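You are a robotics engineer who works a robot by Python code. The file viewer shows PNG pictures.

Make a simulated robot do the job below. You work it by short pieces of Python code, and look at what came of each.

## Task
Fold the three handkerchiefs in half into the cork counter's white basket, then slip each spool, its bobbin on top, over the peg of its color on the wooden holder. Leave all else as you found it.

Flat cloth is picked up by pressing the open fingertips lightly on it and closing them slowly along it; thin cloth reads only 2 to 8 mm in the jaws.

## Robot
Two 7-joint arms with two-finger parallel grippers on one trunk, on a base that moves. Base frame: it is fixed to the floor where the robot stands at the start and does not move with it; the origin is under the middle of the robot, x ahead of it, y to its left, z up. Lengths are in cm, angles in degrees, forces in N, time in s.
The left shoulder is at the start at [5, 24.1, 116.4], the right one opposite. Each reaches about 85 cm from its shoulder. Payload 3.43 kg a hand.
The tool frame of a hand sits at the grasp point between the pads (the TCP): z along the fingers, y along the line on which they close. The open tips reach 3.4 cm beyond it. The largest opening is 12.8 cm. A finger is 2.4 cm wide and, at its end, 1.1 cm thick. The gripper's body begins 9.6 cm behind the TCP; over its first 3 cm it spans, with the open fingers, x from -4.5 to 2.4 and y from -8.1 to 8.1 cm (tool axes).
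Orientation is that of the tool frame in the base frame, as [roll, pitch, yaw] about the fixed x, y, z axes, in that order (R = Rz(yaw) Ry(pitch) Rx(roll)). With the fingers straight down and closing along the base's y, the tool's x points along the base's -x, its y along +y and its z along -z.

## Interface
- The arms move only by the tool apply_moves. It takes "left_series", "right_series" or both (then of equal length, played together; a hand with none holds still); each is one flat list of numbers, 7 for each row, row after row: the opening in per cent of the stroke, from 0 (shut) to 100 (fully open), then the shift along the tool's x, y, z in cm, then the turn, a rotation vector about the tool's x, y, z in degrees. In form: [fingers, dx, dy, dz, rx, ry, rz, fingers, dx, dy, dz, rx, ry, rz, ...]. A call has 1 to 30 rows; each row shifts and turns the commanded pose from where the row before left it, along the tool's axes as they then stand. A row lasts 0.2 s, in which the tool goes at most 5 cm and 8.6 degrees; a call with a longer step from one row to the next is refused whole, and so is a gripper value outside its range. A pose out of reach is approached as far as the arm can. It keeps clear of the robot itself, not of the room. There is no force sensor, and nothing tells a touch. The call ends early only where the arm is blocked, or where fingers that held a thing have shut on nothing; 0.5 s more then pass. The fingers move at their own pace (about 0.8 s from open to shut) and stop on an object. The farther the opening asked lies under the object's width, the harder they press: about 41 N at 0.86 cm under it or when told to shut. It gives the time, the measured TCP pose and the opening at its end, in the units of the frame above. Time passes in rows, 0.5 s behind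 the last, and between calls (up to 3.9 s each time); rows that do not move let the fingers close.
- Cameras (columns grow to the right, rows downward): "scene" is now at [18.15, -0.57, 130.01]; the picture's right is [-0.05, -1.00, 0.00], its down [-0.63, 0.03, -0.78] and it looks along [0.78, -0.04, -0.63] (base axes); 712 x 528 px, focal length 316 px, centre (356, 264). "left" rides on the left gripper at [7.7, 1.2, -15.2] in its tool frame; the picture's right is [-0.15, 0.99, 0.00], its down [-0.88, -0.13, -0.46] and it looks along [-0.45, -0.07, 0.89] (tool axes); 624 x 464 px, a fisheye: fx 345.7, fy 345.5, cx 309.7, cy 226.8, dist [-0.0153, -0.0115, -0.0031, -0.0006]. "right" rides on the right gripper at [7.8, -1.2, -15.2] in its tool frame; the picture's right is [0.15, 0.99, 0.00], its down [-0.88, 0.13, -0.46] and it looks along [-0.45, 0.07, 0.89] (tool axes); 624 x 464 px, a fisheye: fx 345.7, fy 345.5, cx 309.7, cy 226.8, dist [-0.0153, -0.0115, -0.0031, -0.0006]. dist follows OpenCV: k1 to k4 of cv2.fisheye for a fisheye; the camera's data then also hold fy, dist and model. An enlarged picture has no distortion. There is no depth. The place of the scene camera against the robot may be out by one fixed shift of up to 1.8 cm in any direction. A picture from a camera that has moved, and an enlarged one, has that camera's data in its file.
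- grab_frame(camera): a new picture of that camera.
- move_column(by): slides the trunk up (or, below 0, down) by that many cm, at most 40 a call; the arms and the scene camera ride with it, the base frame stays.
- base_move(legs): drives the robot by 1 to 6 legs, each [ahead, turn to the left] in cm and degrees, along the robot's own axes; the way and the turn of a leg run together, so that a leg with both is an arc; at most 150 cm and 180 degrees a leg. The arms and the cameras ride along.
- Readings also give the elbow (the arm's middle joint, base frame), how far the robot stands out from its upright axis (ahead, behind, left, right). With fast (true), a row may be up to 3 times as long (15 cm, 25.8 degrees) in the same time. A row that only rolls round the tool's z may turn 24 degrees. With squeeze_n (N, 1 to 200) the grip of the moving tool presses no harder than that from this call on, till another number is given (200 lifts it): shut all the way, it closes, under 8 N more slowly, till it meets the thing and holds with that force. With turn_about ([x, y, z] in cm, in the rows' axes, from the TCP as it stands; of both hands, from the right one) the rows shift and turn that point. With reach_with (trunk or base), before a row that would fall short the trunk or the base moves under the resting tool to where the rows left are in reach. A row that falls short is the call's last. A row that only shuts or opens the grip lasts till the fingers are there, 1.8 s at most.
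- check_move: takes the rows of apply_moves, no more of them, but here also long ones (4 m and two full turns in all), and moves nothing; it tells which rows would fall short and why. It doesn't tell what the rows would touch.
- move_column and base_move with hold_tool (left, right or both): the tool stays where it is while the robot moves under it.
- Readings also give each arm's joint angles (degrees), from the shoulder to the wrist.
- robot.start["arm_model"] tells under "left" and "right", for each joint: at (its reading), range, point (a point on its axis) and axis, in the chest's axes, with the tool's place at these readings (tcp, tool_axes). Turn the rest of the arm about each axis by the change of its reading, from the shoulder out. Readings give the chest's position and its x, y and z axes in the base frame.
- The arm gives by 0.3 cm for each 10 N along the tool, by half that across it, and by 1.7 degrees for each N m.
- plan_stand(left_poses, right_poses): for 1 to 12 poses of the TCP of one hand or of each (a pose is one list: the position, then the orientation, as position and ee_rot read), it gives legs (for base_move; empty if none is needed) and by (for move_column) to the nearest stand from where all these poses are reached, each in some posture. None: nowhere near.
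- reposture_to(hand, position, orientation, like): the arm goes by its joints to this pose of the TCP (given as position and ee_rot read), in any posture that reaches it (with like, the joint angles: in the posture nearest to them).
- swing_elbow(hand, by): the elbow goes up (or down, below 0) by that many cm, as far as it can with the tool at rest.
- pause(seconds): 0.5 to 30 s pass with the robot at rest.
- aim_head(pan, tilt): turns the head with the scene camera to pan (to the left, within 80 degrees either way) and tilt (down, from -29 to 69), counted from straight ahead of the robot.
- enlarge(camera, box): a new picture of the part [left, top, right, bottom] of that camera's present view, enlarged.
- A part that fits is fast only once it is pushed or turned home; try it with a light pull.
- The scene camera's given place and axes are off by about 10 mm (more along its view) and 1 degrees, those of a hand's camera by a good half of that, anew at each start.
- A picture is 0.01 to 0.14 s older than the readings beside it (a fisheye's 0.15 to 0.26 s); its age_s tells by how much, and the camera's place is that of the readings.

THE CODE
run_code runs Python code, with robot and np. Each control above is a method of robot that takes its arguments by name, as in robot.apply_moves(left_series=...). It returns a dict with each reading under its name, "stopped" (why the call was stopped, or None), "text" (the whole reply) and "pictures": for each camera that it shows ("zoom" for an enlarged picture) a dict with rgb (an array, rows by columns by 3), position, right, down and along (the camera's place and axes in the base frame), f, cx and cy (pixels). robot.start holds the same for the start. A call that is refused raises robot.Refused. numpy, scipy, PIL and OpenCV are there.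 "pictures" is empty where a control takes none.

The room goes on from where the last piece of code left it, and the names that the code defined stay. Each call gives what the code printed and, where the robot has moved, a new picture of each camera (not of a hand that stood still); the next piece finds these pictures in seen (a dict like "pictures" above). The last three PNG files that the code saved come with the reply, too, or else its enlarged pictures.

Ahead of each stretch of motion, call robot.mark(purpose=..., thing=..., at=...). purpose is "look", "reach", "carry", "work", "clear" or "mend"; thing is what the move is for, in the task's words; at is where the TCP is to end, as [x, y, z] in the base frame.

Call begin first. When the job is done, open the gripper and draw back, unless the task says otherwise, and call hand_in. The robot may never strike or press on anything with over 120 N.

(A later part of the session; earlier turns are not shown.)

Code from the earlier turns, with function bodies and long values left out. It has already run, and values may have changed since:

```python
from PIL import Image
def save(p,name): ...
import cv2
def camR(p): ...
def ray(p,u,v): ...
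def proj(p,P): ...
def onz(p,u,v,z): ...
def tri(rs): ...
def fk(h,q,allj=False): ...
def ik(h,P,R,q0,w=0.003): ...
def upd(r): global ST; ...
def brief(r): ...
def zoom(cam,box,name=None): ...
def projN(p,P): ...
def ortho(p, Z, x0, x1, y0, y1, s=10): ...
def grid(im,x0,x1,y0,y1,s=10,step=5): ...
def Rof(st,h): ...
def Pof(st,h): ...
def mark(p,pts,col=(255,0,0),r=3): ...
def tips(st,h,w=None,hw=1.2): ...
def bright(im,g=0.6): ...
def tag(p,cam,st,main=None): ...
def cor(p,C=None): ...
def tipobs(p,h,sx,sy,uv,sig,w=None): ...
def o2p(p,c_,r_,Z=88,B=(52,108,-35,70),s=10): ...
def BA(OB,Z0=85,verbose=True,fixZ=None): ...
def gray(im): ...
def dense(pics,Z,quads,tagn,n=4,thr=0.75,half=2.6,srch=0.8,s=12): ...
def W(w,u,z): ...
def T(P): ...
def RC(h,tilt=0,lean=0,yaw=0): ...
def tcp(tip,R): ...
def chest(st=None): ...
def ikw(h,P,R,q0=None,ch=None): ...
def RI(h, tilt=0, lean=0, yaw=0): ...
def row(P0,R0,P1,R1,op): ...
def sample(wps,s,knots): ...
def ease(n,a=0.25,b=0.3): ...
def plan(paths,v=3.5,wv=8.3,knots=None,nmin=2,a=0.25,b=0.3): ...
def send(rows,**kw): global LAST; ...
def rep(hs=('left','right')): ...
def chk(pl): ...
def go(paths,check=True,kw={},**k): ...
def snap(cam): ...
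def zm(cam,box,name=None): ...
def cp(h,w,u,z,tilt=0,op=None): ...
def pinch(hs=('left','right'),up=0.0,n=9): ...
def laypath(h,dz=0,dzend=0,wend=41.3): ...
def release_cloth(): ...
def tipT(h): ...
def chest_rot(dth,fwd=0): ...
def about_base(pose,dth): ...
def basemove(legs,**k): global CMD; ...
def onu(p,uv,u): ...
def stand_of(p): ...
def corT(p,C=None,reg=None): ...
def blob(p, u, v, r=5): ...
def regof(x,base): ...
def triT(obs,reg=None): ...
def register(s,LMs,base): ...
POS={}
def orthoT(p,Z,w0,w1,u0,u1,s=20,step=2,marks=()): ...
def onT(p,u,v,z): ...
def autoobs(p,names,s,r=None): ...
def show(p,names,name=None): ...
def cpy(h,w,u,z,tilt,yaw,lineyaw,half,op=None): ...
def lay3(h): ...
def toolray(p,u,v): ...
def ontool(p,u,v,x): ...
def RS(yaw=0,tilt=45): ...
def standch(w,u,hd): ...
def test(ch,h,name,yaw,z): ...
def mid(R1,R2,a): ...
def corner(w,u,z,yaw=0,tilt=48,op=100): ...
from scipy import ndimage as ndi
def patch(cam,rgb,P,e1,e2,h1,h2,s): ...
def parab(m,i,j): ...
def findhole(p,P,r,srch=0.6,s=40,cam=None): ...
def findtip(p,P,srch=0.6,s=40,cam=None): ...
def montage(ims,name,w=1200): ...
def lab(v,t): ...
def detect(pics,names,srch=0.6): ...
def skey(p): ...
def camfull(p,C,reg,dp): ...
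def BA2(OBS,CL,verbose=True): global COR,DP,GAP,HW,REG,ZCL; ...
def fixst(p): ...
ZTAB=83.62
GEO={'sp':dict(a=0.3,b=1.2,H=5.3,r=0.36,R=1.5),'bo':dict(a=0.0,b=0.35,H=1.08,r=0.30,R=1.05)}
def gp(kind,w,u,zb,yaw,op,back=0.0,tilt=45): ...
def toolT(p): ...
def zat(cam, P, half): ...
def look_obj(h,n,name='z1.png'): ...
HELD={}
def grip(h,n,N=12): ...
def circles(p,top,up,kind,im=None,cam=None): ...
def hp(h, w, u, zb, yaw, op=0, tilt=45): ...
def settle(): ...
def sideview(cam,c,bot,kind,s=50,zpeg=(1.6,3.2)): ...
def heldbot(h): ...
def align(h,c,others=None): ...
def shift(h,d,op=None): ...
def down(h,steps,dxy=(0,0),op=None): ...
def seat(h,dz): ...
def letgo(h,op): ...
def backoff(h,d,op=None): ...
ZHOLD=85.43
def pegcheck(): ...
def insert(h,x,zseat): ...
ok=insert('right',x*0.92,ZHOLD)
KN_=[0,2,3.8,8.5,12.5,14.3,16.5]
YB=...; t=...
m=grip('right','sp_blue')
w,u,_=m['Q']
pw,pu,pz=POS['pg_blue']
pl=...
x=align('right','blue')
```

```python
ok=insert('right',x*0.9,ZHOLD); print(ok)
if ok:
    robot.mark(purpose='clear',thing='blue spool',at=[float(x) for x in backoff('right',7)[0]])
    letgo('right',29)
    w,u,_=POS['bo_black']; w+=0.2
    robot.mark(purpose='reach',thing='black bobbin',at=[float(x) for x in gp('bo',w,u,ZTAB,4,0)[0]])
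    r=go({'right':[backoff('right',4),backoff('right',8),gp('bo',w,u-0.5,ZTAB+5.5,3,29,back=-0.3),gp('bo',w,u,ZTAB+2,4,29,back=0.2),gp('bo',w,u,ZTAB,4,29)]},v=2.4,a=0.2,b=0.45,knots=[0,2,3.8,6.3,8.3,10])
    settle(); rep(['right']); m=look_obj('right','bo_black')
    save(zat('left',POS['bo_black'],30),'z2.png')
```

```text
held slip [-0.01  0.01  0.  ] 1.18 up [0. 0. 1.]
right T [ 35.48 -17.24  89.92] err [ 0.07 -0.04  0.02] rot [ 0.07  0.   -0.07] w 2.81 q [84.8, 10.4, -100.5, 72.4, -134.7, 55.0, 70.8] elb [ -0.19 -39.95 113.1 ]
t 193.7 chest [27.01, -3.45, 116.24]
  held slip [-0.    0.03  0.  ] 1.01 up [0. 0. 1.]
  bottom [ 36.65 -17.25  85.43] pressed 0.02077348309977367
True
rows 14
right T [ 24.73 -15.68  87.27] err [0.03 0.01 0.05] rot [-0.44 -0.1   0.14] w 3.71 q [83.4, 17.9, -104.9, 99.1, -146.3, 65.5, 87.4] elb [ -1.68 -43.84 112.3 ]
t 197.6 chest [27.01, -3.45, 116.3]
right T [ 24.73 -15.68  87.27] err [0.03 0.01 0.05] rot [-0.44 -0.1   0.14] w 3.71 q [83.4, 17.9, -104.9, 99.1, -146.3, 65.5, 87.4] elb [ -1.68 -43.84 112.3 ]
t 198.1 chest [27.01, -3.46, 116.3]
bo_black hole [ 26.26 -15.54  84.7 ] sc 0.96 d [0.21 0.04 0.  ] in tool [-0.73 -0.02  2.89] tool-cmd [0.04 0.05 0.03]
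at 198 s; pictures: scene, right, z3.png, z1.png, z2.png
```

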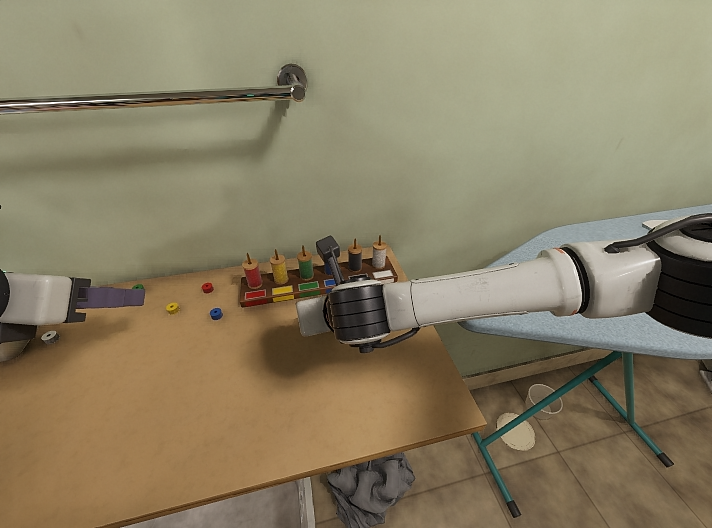

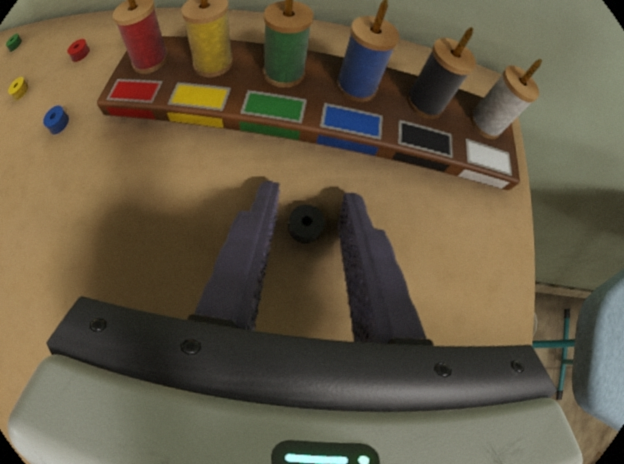

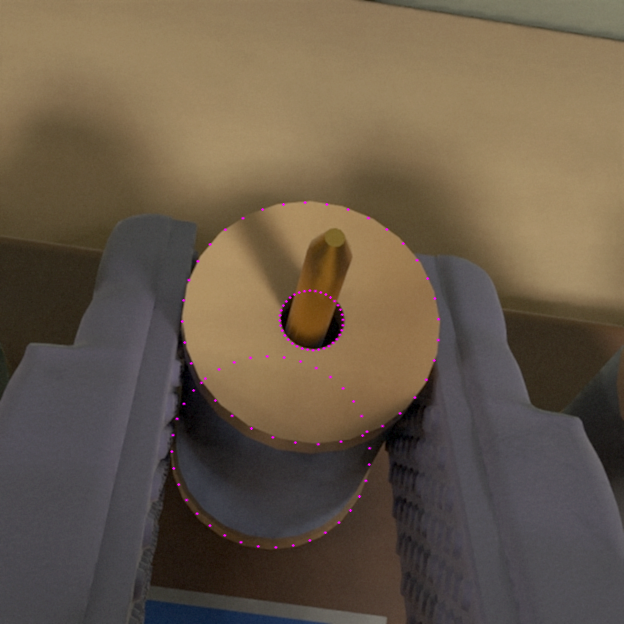

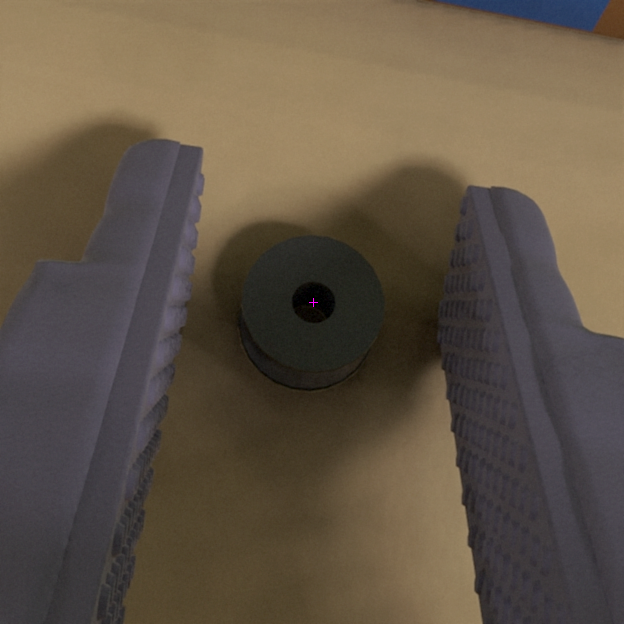

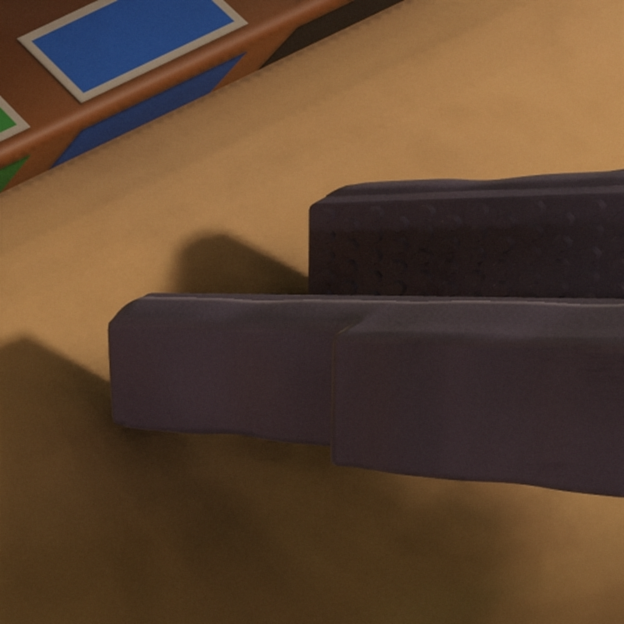

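```python
m=grip('right','bo_black',10)
Image.fromarray(circles(m['p'],m['Q'],np.array([0,0,1.]),'bo')).save('z2.png')
w,u,_=m['Q']; pw,pu,pz=POS['pg_black']; ZSP=ZHOLD+5.3
pl={'right':[hp('right',w,u,ZTAB+3,4),hp('right',w+1.5,u-1.5,91.5,3),hp('right',32.5,pu+1.8,95.1,1),hp('right',pw+0.1,pu+0.04,pz+0.6,0)]}
robot.mark(purpose='carry',thing='black bobbin',at=[float(x) for x in hp('right',pw,pu,ZSP,0)[0]])
r=go(pl,v=3.0,b=0.4,knots=[0,1.4,3.2,5.5,8])
settle()
bot,Q,up,p=heldbot('right'); print(bot-POS['pg_black'])
pw_=zat('right',POS['pg_black'],(130,90)); save(pw_,'z1.png')
montage([zat('left',POS['pg_black'],30)['rgb'],zat('scene',POS['pg_black'],(30,22))['rgb']],'z3.png',1350)
```

```text
width 1.94 t 199.9
bo_black hole [ 26.27 -15.66  84.7 ] sc 0.96 d [ 0.22 -0.07  0.  ] in tool [-0.7   0.06  2.92] tool-cmd [ 0.01 -0.02  0.03]
rows 11
right T [ 35.06 -22.43  97.4 ] err [ 0.02 -0.08  0.  ] rot [-0.02  0.1  -0.28] w 1.94 q [93.0, 19.3, -98.3, 80.4, -126.4, 58.7, 65.2] elb [ -1.8  -44.45 117.4 ]
t 202.4 chest [27.02, -3.45, 116.16]
  held slip [ 0.12 -0.03  0.  ] 0.66 up [-0.  0.  1.]
[ 0.26 -0.05  0.63]
at 203 s; pictures: scene, right, z2.png, z1.png, z3.png
```

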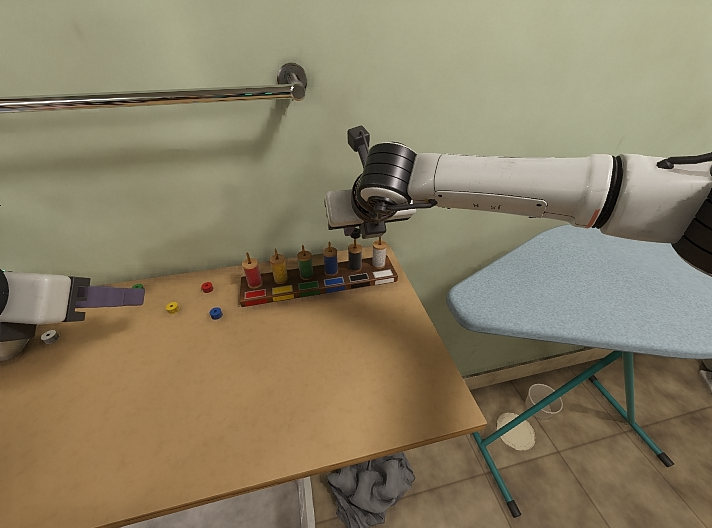

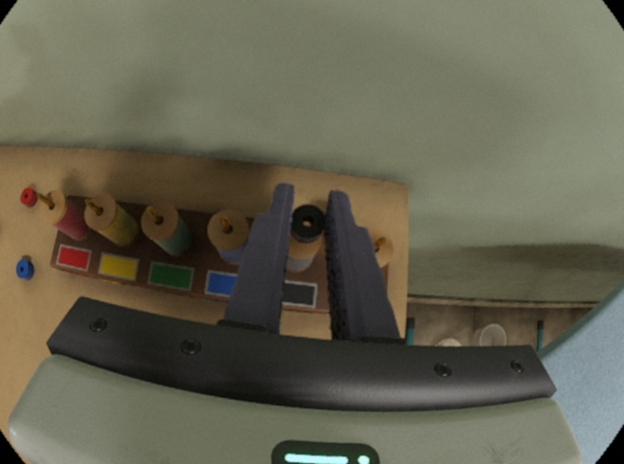

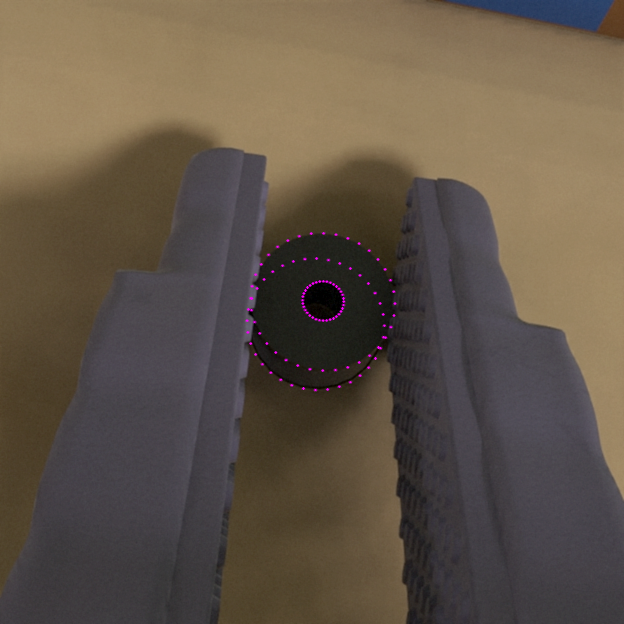

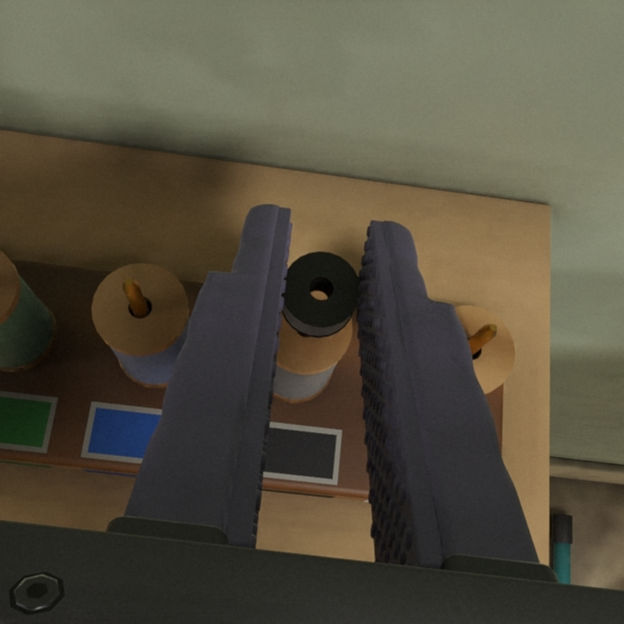

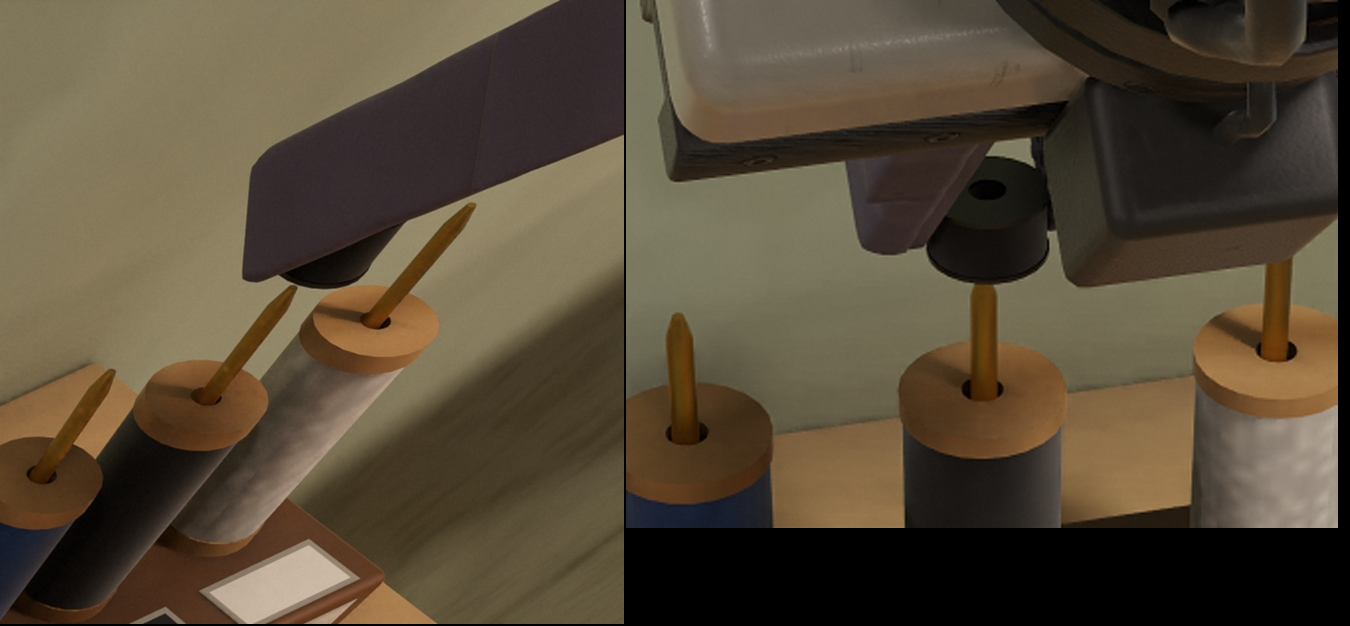

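```python
GEO['bo']['R']=1.03
def fitrim(p,top,kind,fwd,srch=0.4,s=50):
    g=GEO[kind]; cam=corT(p); e1=np.array([0,-1.,0]); e2=np.array([-1.,0,0]); H=g['R']+srch+0.3
    im=patch(cam,p['rgb'],top,e1,e2,H,H,s); c=(im.shape[0]-1)/2
    f=cv2.GaussianBlur(np.log(im.astype('float32')+10),(0,0),1.2); gx=cv2.Sobel(f,cv2.CV_32F,1,0); gy=cv2.Sobel(f,cv2.CV_32F,0,1)
    a0=np.arctan2(fwd@e2,fwd@e1); a=np.r_[a0+np.radians(np.linspace(-65,65,40)),a0+np.pi+np.radians(np.linspace(-50,50,15)),a0+np.radians(np.linspace(-90,90,15))]
    rad=np.r_[np.full(55,g['R']),np.full(15,g['r'])]; nr=np.c_[np.cos(a),np.sin(a)]; base=c+s*rad[:,None]*nr
    def sc(x,y):
        pts=base+s*np.array([x,y]); v=np.stack([ndi.map_coordinates(gx[...,k],[pts[:,1],pts[:,0]],order=1)*nr[:,0]+ndi.map_coordinates(gy[...,k],[pts[:,1],pts[:,0]],order=1)*nr[:,1] for k in range(3)],1)
        return np.sqrt(np.linalg.norm(v,axis=1)).mean()
    xs=np.arange(-srch,srch+.001,0.02); M=np.array([[sc(x,y) for x in xs] for y in xs]); i,j=parab(M,*np.unravel_index(M.argmax(),M.shape))
    return top+(xs[0]+0.02*j)*e1+(xs[0]+0.02*i)*e2,M.max()
def heldbot(h):
    H=HELD[h]; kind=H['n'][:2]; g=GEO[kind]; m=snap(h); P,R=toolT(m); top=P+R@H['o']
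    p=zat(h,top,70 if kind=='sp' else 58); fwd=R[:,2]*[1,1,0]
    Q,sc=fitrim(p,top,kind,fwd/np.linalg.norm(fwd)); up=R@H['up']
    print('  held slip',Q-top,'%.2f'%sc,'up',up); return Q-g['H']*up,Q,up,p
x=align('right','black')
```

```text
held slip [-0.01 -0.    0.  ] 1.66 up [-0.  0.  1.]
  model obj-peg [ 0.13 -0.02  0.63]
  scene: e1 [-0.22 -0.98] peg x -0.12 obj dx -0.05 dy 0.22 => obj-peg along e1 0.06
  left: e1 [-0.9  -0.43] peg x 0.06 obj dx 0.26 dy -0.03 => obj-peg along e1 0.09
  OBJ-PEG [-0.06 -0.06] gap 0.6311041264007855
at 203 s; pictures: z1.png
```

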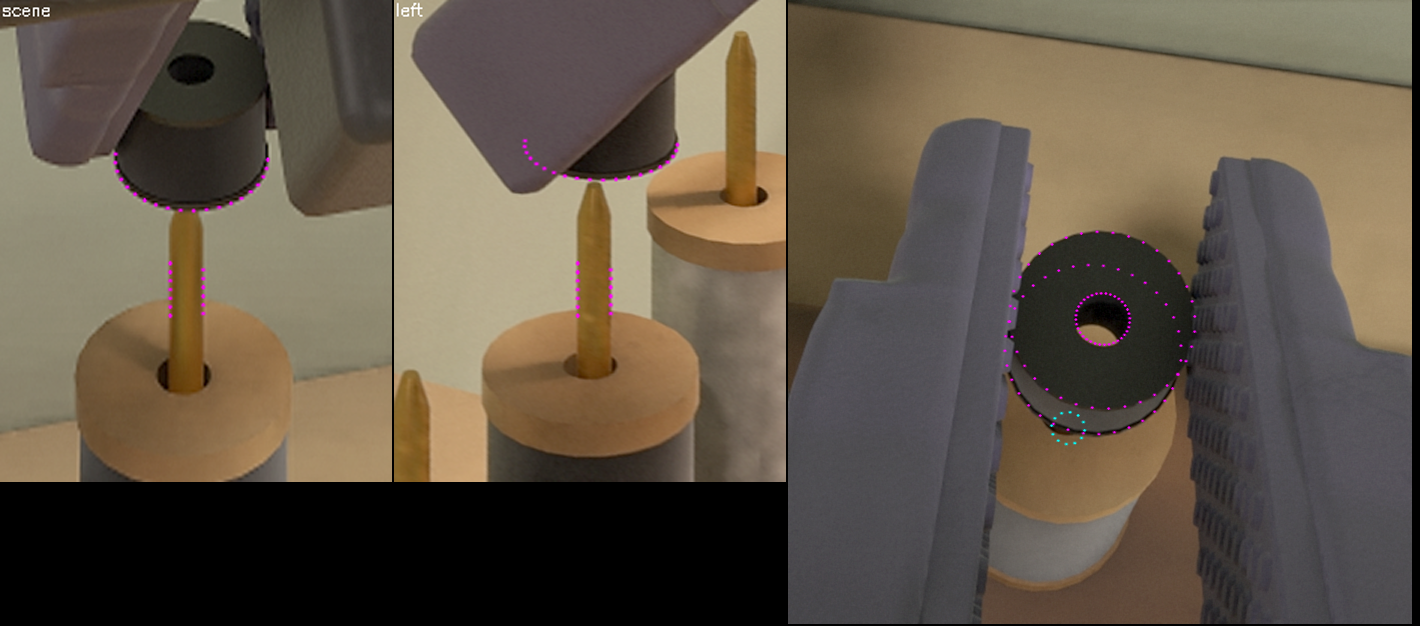

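```python
ok=insert('right',x,ZSP+0.02); print(ok)
if ok:
    robot.mark(purpose='clear',thing='black bobbin',at=[float(x) for x in backoff('right',7)[0]])
    letgo('right',25)
    w,u,_=POS['bo_white']; u+=0.03
    robot.mark(purpose='reach',thing='white bobbin',at=[float(x) for x in gp('bo',w,u,ZTAB,5,0)[0]])
    PARKR=(W(21,-43,98.5),RS(25),25)
    r=go({'right':[backoff('right',3.5),backoff('right',7),(W(24.5,-36,99),RS(15),25),(W(21.5,-42,98.6),RS(23),25),PARKR],
          'left':[(W(24.5,20,97.5),RS(-12),27),gp('bo',w-1.5,u-5,ZTAB+9,-2,24,back=2),gp('bo',w,u-0.2,ZTAB+5.5,5,24,back=1.2),gp('bo',w,u,ZTAB+2,5,24,back=0.4),gp('bo',w,u,ZTAB,5,24)]},v=3.0,a=0.2,b=0.45,knots=[0,1.8,4.2,6.8,8.8,10.5])
    settle(); m=look_obj('left','bo_white')
    s_=pegcheck(); save(s_,'z2.png')
```

```text
held slip [-0.01 -0.    0.  ] 1.66 up [-0.  0.  1.]
right T [ 35.18 -22.33  94.46] err [ 0.08 -0.04  0.1 ] rot [-0.02  0.2  -0.28] w 1.94 q [89.9, 18.7, -99.3, 79.4, -129.9, 56.7, 67.1] elb [ -1.63 -44.24 115.8 ]
t 205.5 chest [27.01, -3.45, 116.16]
  held slip [-0.02  0.    0.  ] 1.53 up [-0.01  0.    1.  ]
  bottom [ 36.76 -22.36  90.82] pressed 0.10424448735815872
True
rows 31
right T [ 21.06 -43.01  98.58] err [ 0.06 -0.01  0.08] rot [0.13 0.1  0.07] w 3.25 q [95.2, 69.3, -98.2, 104.6, -90.0, 41.3, 1.5] elb [-21.79 -61.41 117.1 ]
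left T [29.79 33.2  87.31] err [-0.09 -0.06  0.09] rot [-0.06  0.1  -0.14] w 3.02 q [82.9, 82.0, -105.1, 104.3, -140.2, 39.0, 65.2] elb [-11.35  45.24 115.  ]
t 212.9 chest [26.99, -3.48, 116.26]
bo_white hole [31.41 33.39 84.69] sc 1.24 d [-0.01  0.03  0.  ] in tool [-0.62  0.02  3.05] tool-cmd [-0.18  0.01  0.06]
pegs: red 0.96 (0.18 0.14) | yellow 0.95 (0.18 0.10) | green 0.95 (0.18 0.10) | blue 0.96 (0.18 0.08) | black 0.90 (0.16 0.21) | white 0.97 (0.14 0.05)
at 213 s; pictures: scene, right, left, z3.png, z1.png, z2.png
```

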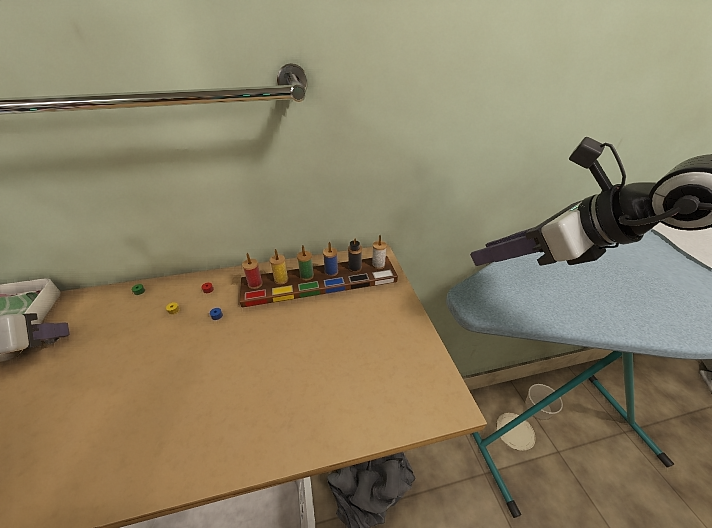

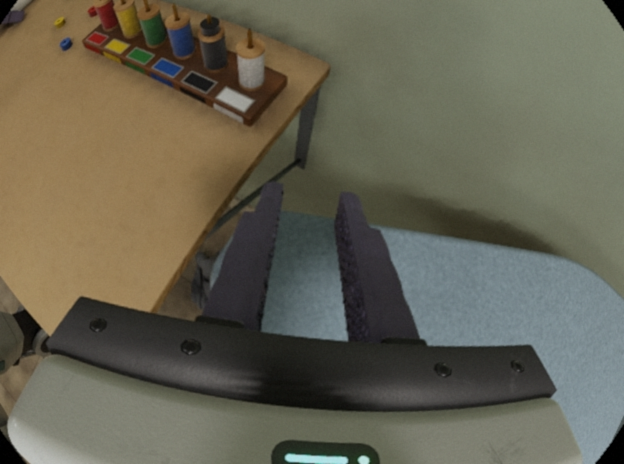

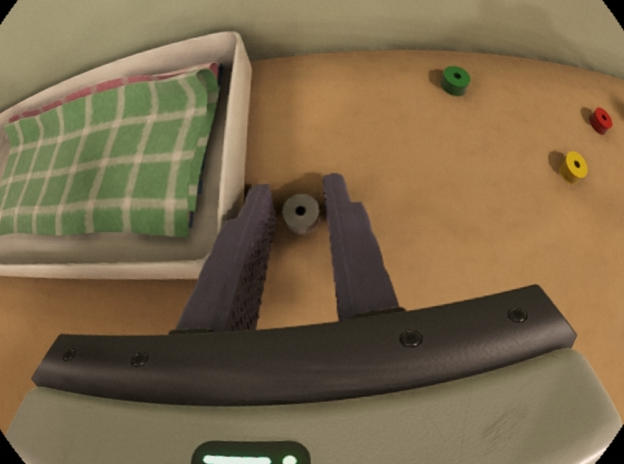

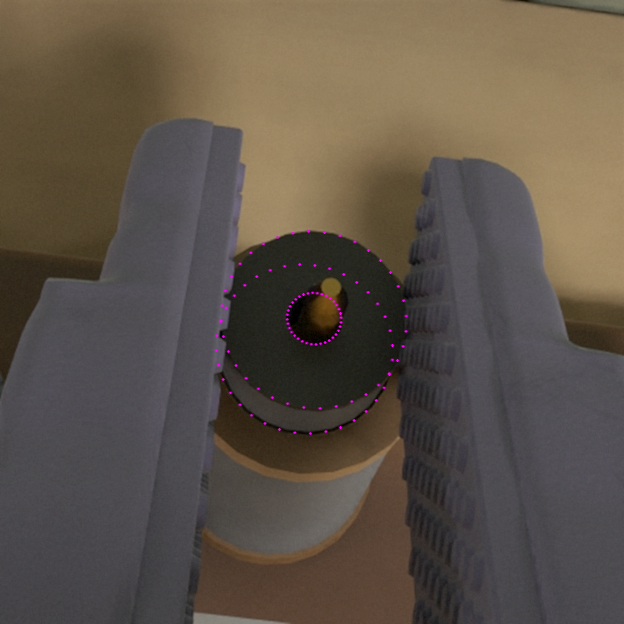

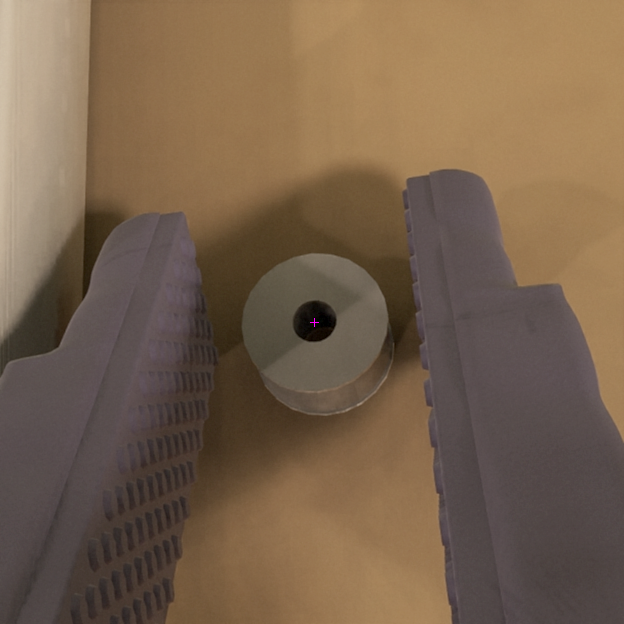

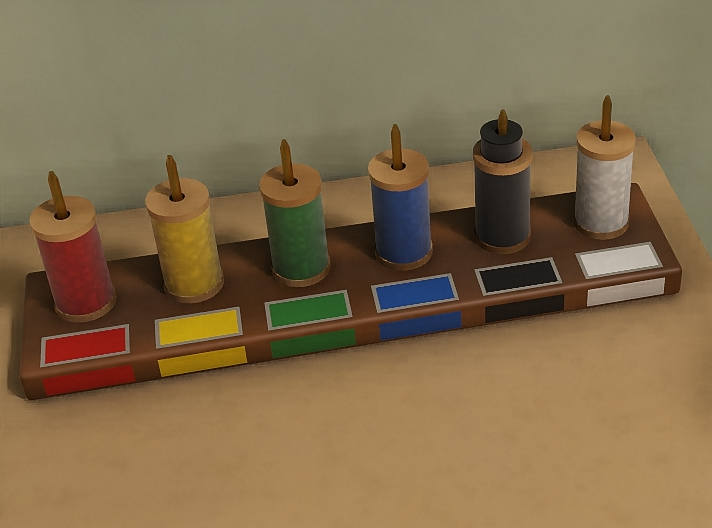

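```python
ZSP=90.8
m=grip('left','bo_white',10)
w,u,_=m['Q']; pw,pu,pz=POS['pg_white']
pl={'left':[hp('left',w-0.2,u-0.2,ZTAB+3,5),hp('left',w-0.8,u-5,91.5,3),hp('left',30.5,3,95.2,-7),hp('left',33,pu+6,95.3,-16),hp('left',pw+0.02,pu+0.04,pz+0.6,-18)]}
robot.mark(purpose='carry',thing='white bobbin',at=[float(x) for x in hp('left',pw,pu,ZSP,-18)[0]])
r=go(pl,v=3.8,b=0.35,knots=[0,1.4,3.8,10.5,17.5,20.5])
settle(); x=align('left','white')
```

```text
width 1.91 t 214.8
bo_white hole [31.43 33.41 84.69] sc 1.20 d [0.   0.04 0.  ] in tool [-0.61 -0.01  3.06] tool-cmd [-0.18 -0.02  0.06]
rows 26
left T [ 35.02 -27.16  97.38] err [ 0.06 -0.07 -0.06] rot [ 0.31  0.2  -0.21] w 1.91 q [90.5, -7.6, -96.1, 53.1, -125.9, 60.6, 64.5] elb [  6.87   5.27 116.3 ]
t 220.6 chest [27.02, -3.45, 116.27]
  held slip [0.01 0.   0.  ] 1.46 up [-0. -0.  1.]
  model obj-peg [0.05 0.04 0.53]
  scene: e1 [-0.31 -0.95] peg x -0.12 obj dx -0.08 dy 0.26 => obj-peg along e1 -0.01
  right: e1 [ 0.63 -0.78] peg x 0.02 obj dx -0.04 dy -0.07 => obj-peg along e1 -0.06
  OBJ-PEG [-0.05  0.03] gap 0.5331337697500516
at 221 s; pictures: scene, left, z1.png
```

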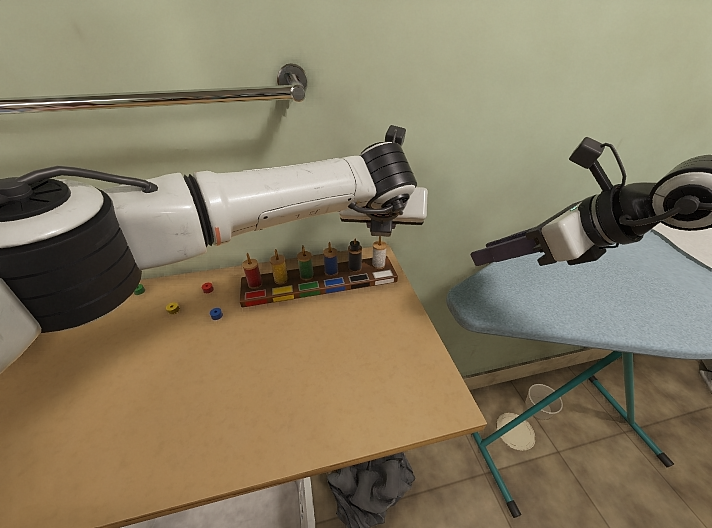

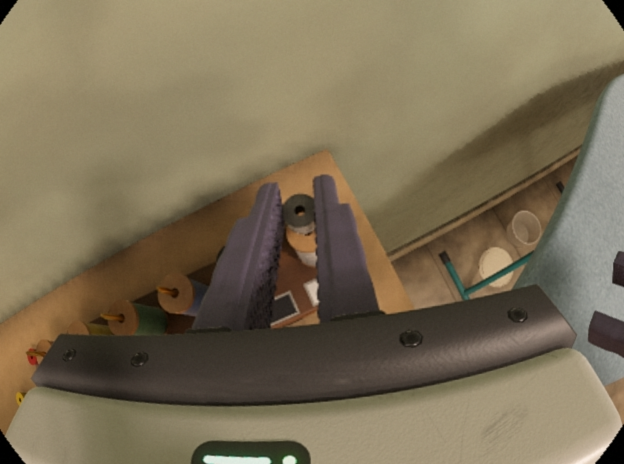

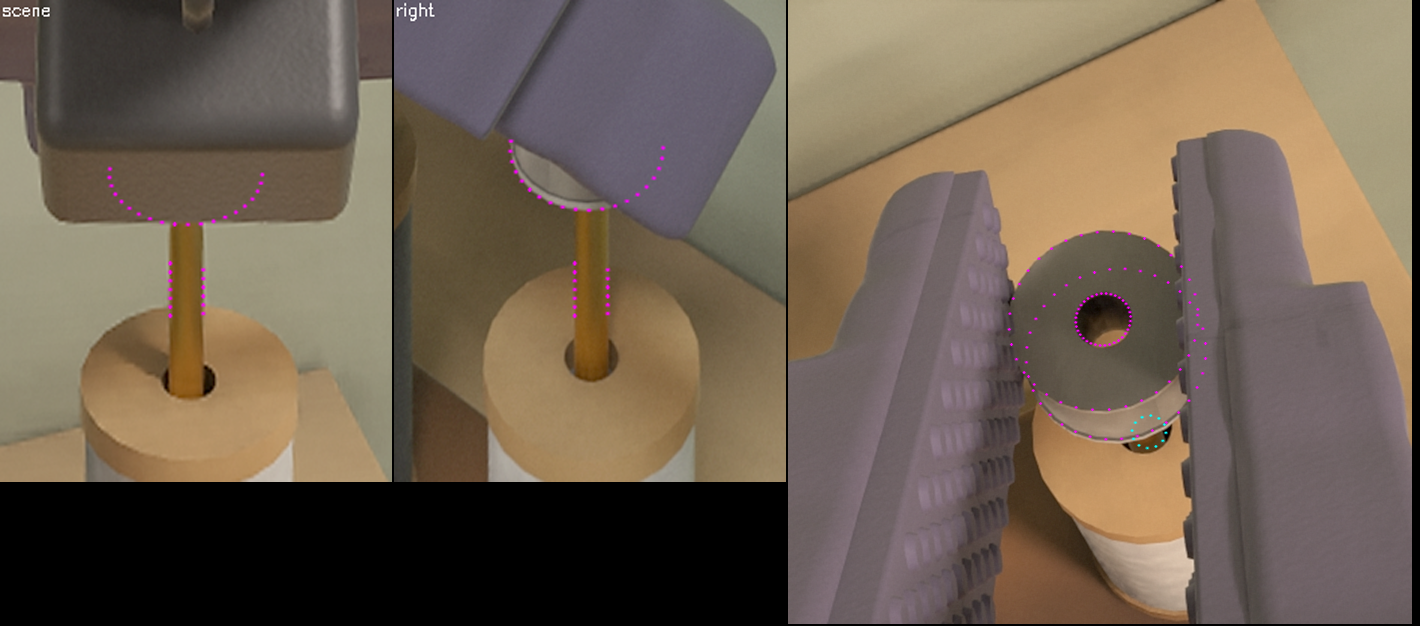

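```python
x=np.array([-0.08,0.0])
def tobobbin(n,yaw,via,knots):
    w,u,_=POS[n]; w+=0.15; u+=0.03
    robot.mark(purpose='reach',thing=n[3:]+' bobbin',at=[float(x) for x in gp('bo',w,u,ZTAB,yaw,0)[0]])
    r=go({'left':[backoff('left',3.5),backoff('left',7)]+via+[gp('bo',w,u-0.3,ZTAB+5.5,yaw,26,back=1.2),gp('bo',w,u,ZTAB+2,yaw,26,back=0.4),gp('bo',w,u,ZTAB+0.05,yaw,26)]},v=3.4,a=0.2,b=0.4,knots=knots)
    return look_obj('left',n)
ok=insert('left',x,ZSP); print(ok)
if ok:
    robot.mark(purpose='clear',thing='white bobbin',at=[float(x) for x in backoff('left',7)[0]])
    letgo('left',24)
    m=tobobbin('bo_blue',-4,[gp('bo',28,-4,ZTAB+11,-9,26)],[0,1.8,3.4,9,12.2,14.2,16])
    s_=pegcheck(); save(s_,'z2.png')
```

```text
held slip [0.01 0.   0.  ] 1.46 up [-0. -0.  1.]
left T [ 35.1  -27.14  94.51] err [ 0.06 -0.05 -0.03] rot [ 0.31  0.2  -0.21] w 1.91 q [87.7, -8.1, -97.7, 52.0, -128.1, 58.4, 66.0] elb [  6.69   5.05 114.8 ]
t 223.6 chest [27.01, -3.45, 116.28]
  held slip [ 0.02 -0.01  0.  ] 1.25 up [-0. -0.  1.]
  bottom [ 36.72 -27.61  90.82] pressed -0.03238769531257901
True
rows 27
left T [29.33  5.81 87.31] err [ 0.03 -0.01  0.04] rot [0.03 0.   0.07] w 3.13 q [84.9, 47.2, -107.2, 110.2, -149.0, 63.5, 89.7] elb [  3.17  33.74 113.8 ]
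t 229.9 chest [27.01, -3.45, 116.35]
bo_blue hole [30.77  5.78 84.7 ] sc 1.07 d [0.06 0.1  0.  ] in tool [-0.76 -0.01  2.91] tool-cmd [-0.05  0.05  0.02]
pegs: red 0.96 (0.18 0.15) | yellow 0.96 (0.18 0.11) | green 0.94 (0.18 0.11) | blue 0.96 (0.17 0.08) | black 0.90 (0.15 0.24) | white 0.91 (0.13 0.24)
at 230 s; pictures: scene, left, z3.png, z1.png, z2.png
```

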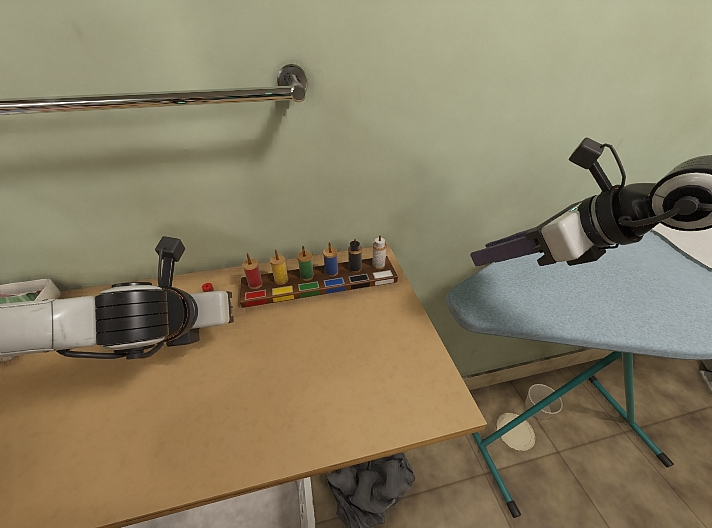

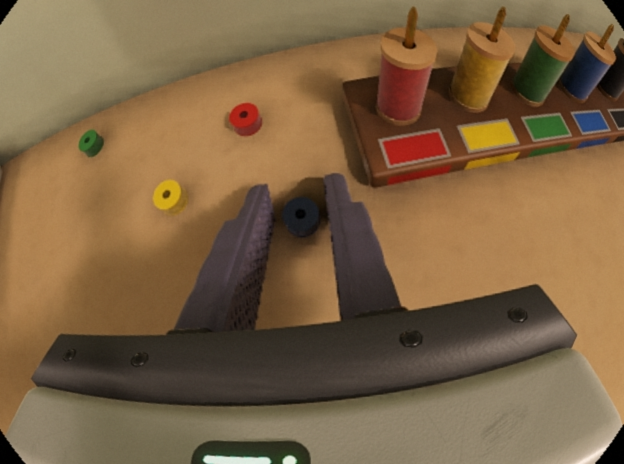

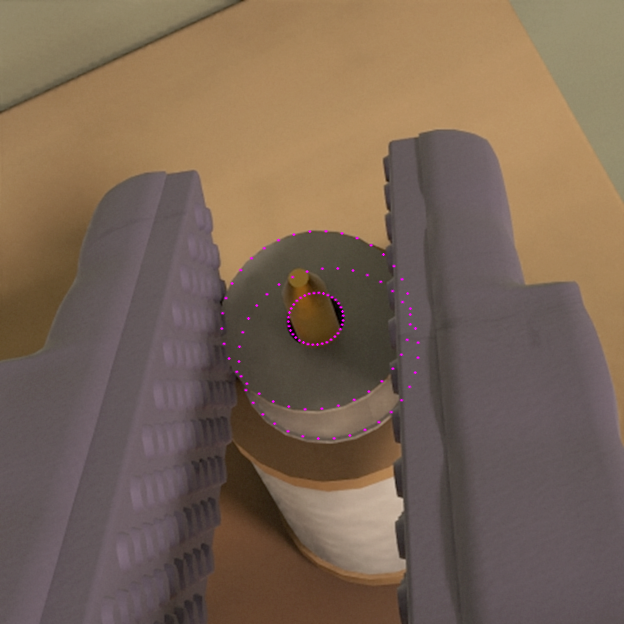

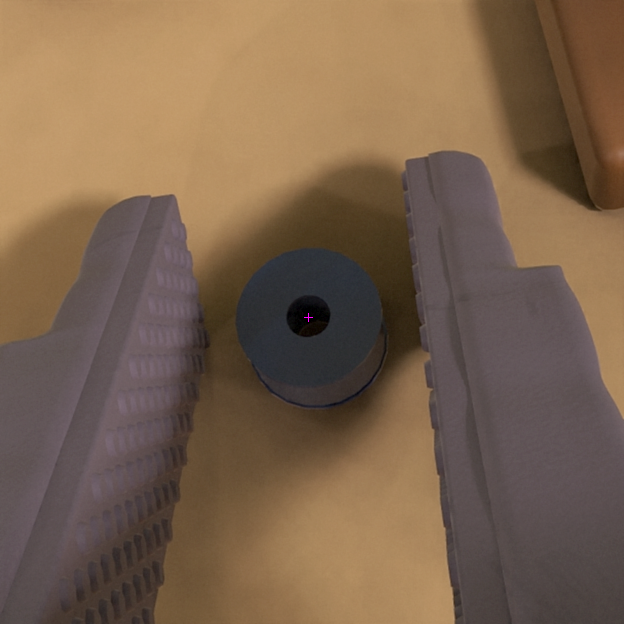

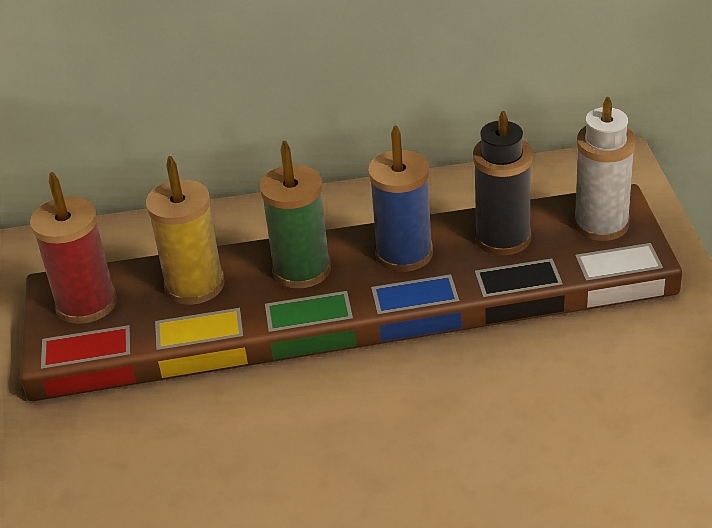

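```python
m=grip('left','bo_blue',10)
w,u,_=m['Q']; pw,pu,pz=POS['pg_blue']
pl={'left':[hp('left',w-0.2,u,ZTAB+3,-4),hp('left',w-0.3,u-3,91.5,-7),hp('left',31,-6,95.1,-14),hp('left',33.5,pu+3.5,95.2,-19),hp('left',pw+0.03,pu+0.06,pz+0.6,-21)]}
robot.mark(purpose='carry',thing='blue bobbin',at=[float(x) for x in hp('left',pw,pu,ZSP,-21)[0]])
r=go(pl,v=3.5,b=0.35,knots=[0,1.4,3.6,6.2,8.6,11])
settle(); x=align('left','blue')
```

```text
width 2.0 t 231.2
bo_blue hole [30.79  5.76 84.7 ] sc 1.08 d [0.08 0.07 0.  ] in tool [-0.73 -0.03  2.95] tool-cmd [-0.08  0.01  0.03]
rows 14
left T [ 35.03 -16.73  97.37] err [ 0.02 -0.07 -0.07] rot [ 0.11  0.   -0.21] w 2.0 q [93.1, 14.5, -98.8, 78.8, -126.3, 58.7, 66.5] elb [  8.81  17.05 117.7 ]
t 234.3 chest [27.01, -3.46, 116.34]
  held slip [-0.02  0.02  0.  ] 1.64 up [-0.  0.  1.]
  model obj-peg [0.   0.08 0.51]
  scene: e1 [-0.12 -0.99] peg x -0.16 obj dx -0.09 dy 0.17 => obj-peg along e1 -0.01
  right: e1 [ 0.8 -0.6] peg x 0.04 obj dx -0.02 dy -0.08 => obj-peg along e1 -0.11
  OBJ-PEG [-0.11  0.03] gap 0.5142683987180305
at 235 s; pictures: scene, left, z1.png
```

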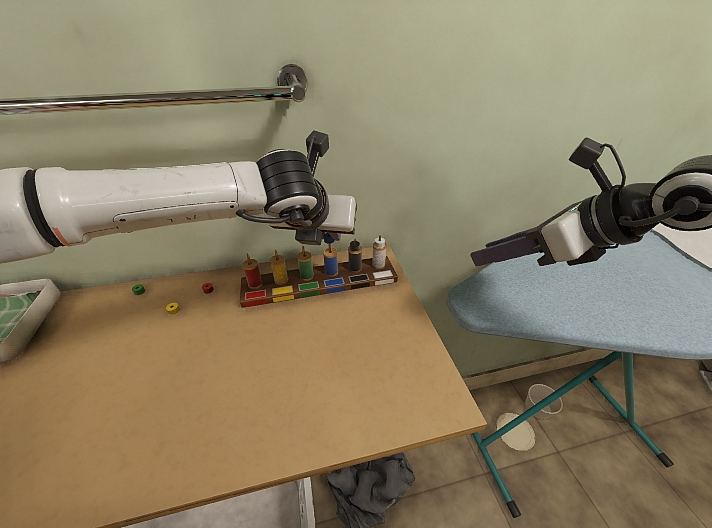

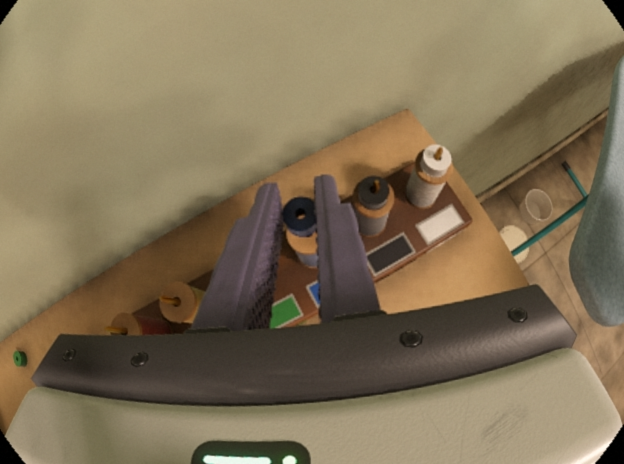

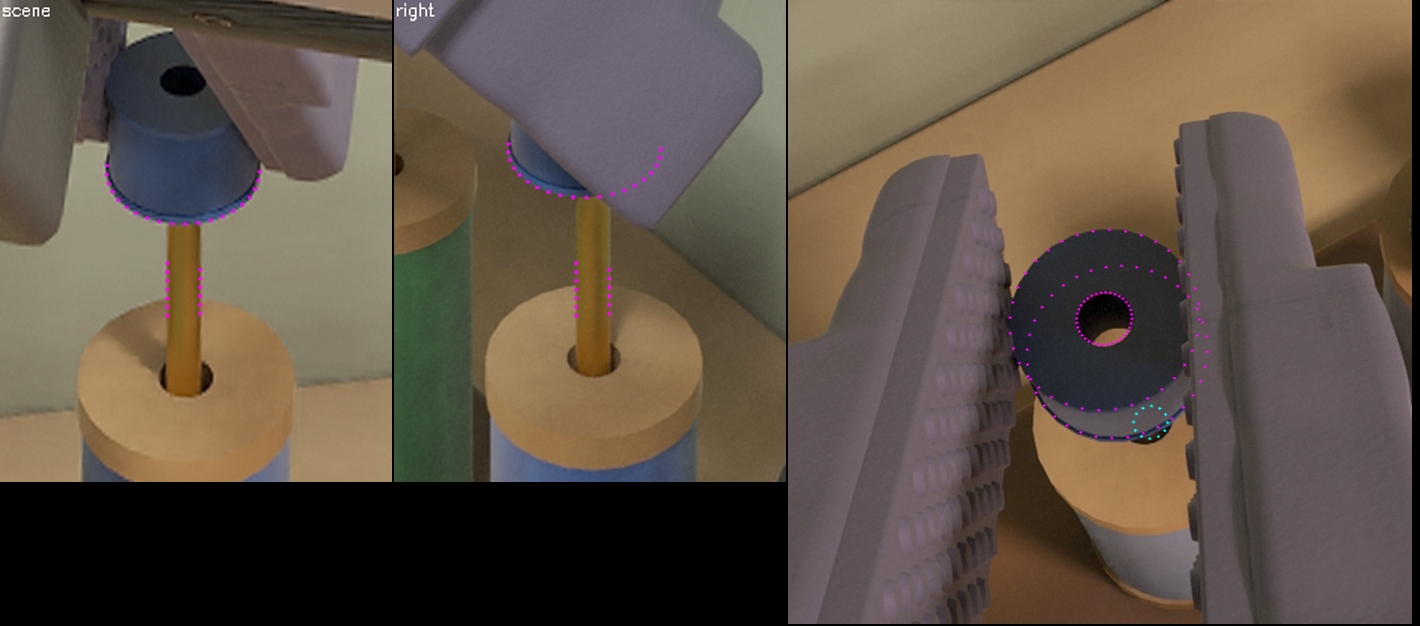

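```python
ok=insert('left',x,ZSP); print(ok)
if ok:
    robot.mark(purpose='clear',thing='blue bobbin',at=[float(x) for x in backoff('left',7)[0]])
    letgo('left',24)
    m=tobobbin('bo_green',0,[gp('bo',30.5,3,ZTAB+10.5,-11,26),gp('bo',35,16,ZTAB+7.8,-3,26)],[0,1.8,3.4,8.3,12.3,15,17,18.8])
    s_=pegcheck(); save(s_,'z2.png')
```

```text
held slip [-0.02  0.02  0.  ] 1.64 up [-0.  0.  1.]
left T [ 35.21 -16.73  94.54] err [ 0.09 -0.05 -0.03] rot [ 0.21  0.1  -0.21] w 2.0 q [90.2, 14.1, -99.9, 77.7, -129.4, 56.7, 68.1] elb [  8.83  16.85 116.1 ]
t 237.4 chest [27.02, -3.46, 116.34]
  held slip [-0.02 -0.01  0.  ] 1.46 up [-0.  0.  1.]
  bottom [ 36.65 -17.22  90.85] pressed -0.027807494214684425
True
rows 30
left T [39.85 22.02 87.32] err [-0.   -0.01  0.05] rot [-0.04 -0.1   0.14] w 3.39 q [85.4, 57.2, -105.7, 85.8, -133.4, 40.4, 63.7] elb [ -0.19  37.9  114.2 ]
t 244.2 chest [26.99, -3.46, 116.2]
bo_green hole [41.22 22.08 84.68] sc 1.05 d [-0.04  0.07  0.  ] in tool [-0.84 -0.    2.88] tool-cmd [-0.08  0.04  0.04]
pegs: red 0.97 (0.17 0.15) | yellow 0.95 (0.17 0.10) | green 0.94 (0.17 0.11) | blue 0.68 (0.17 0.38) | black 0.90 (0.15 0.23) | white 0.92 (0.13 0.23)
at 244 s; pictures: scene, left, z3.png, z1.png, z2.png
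```

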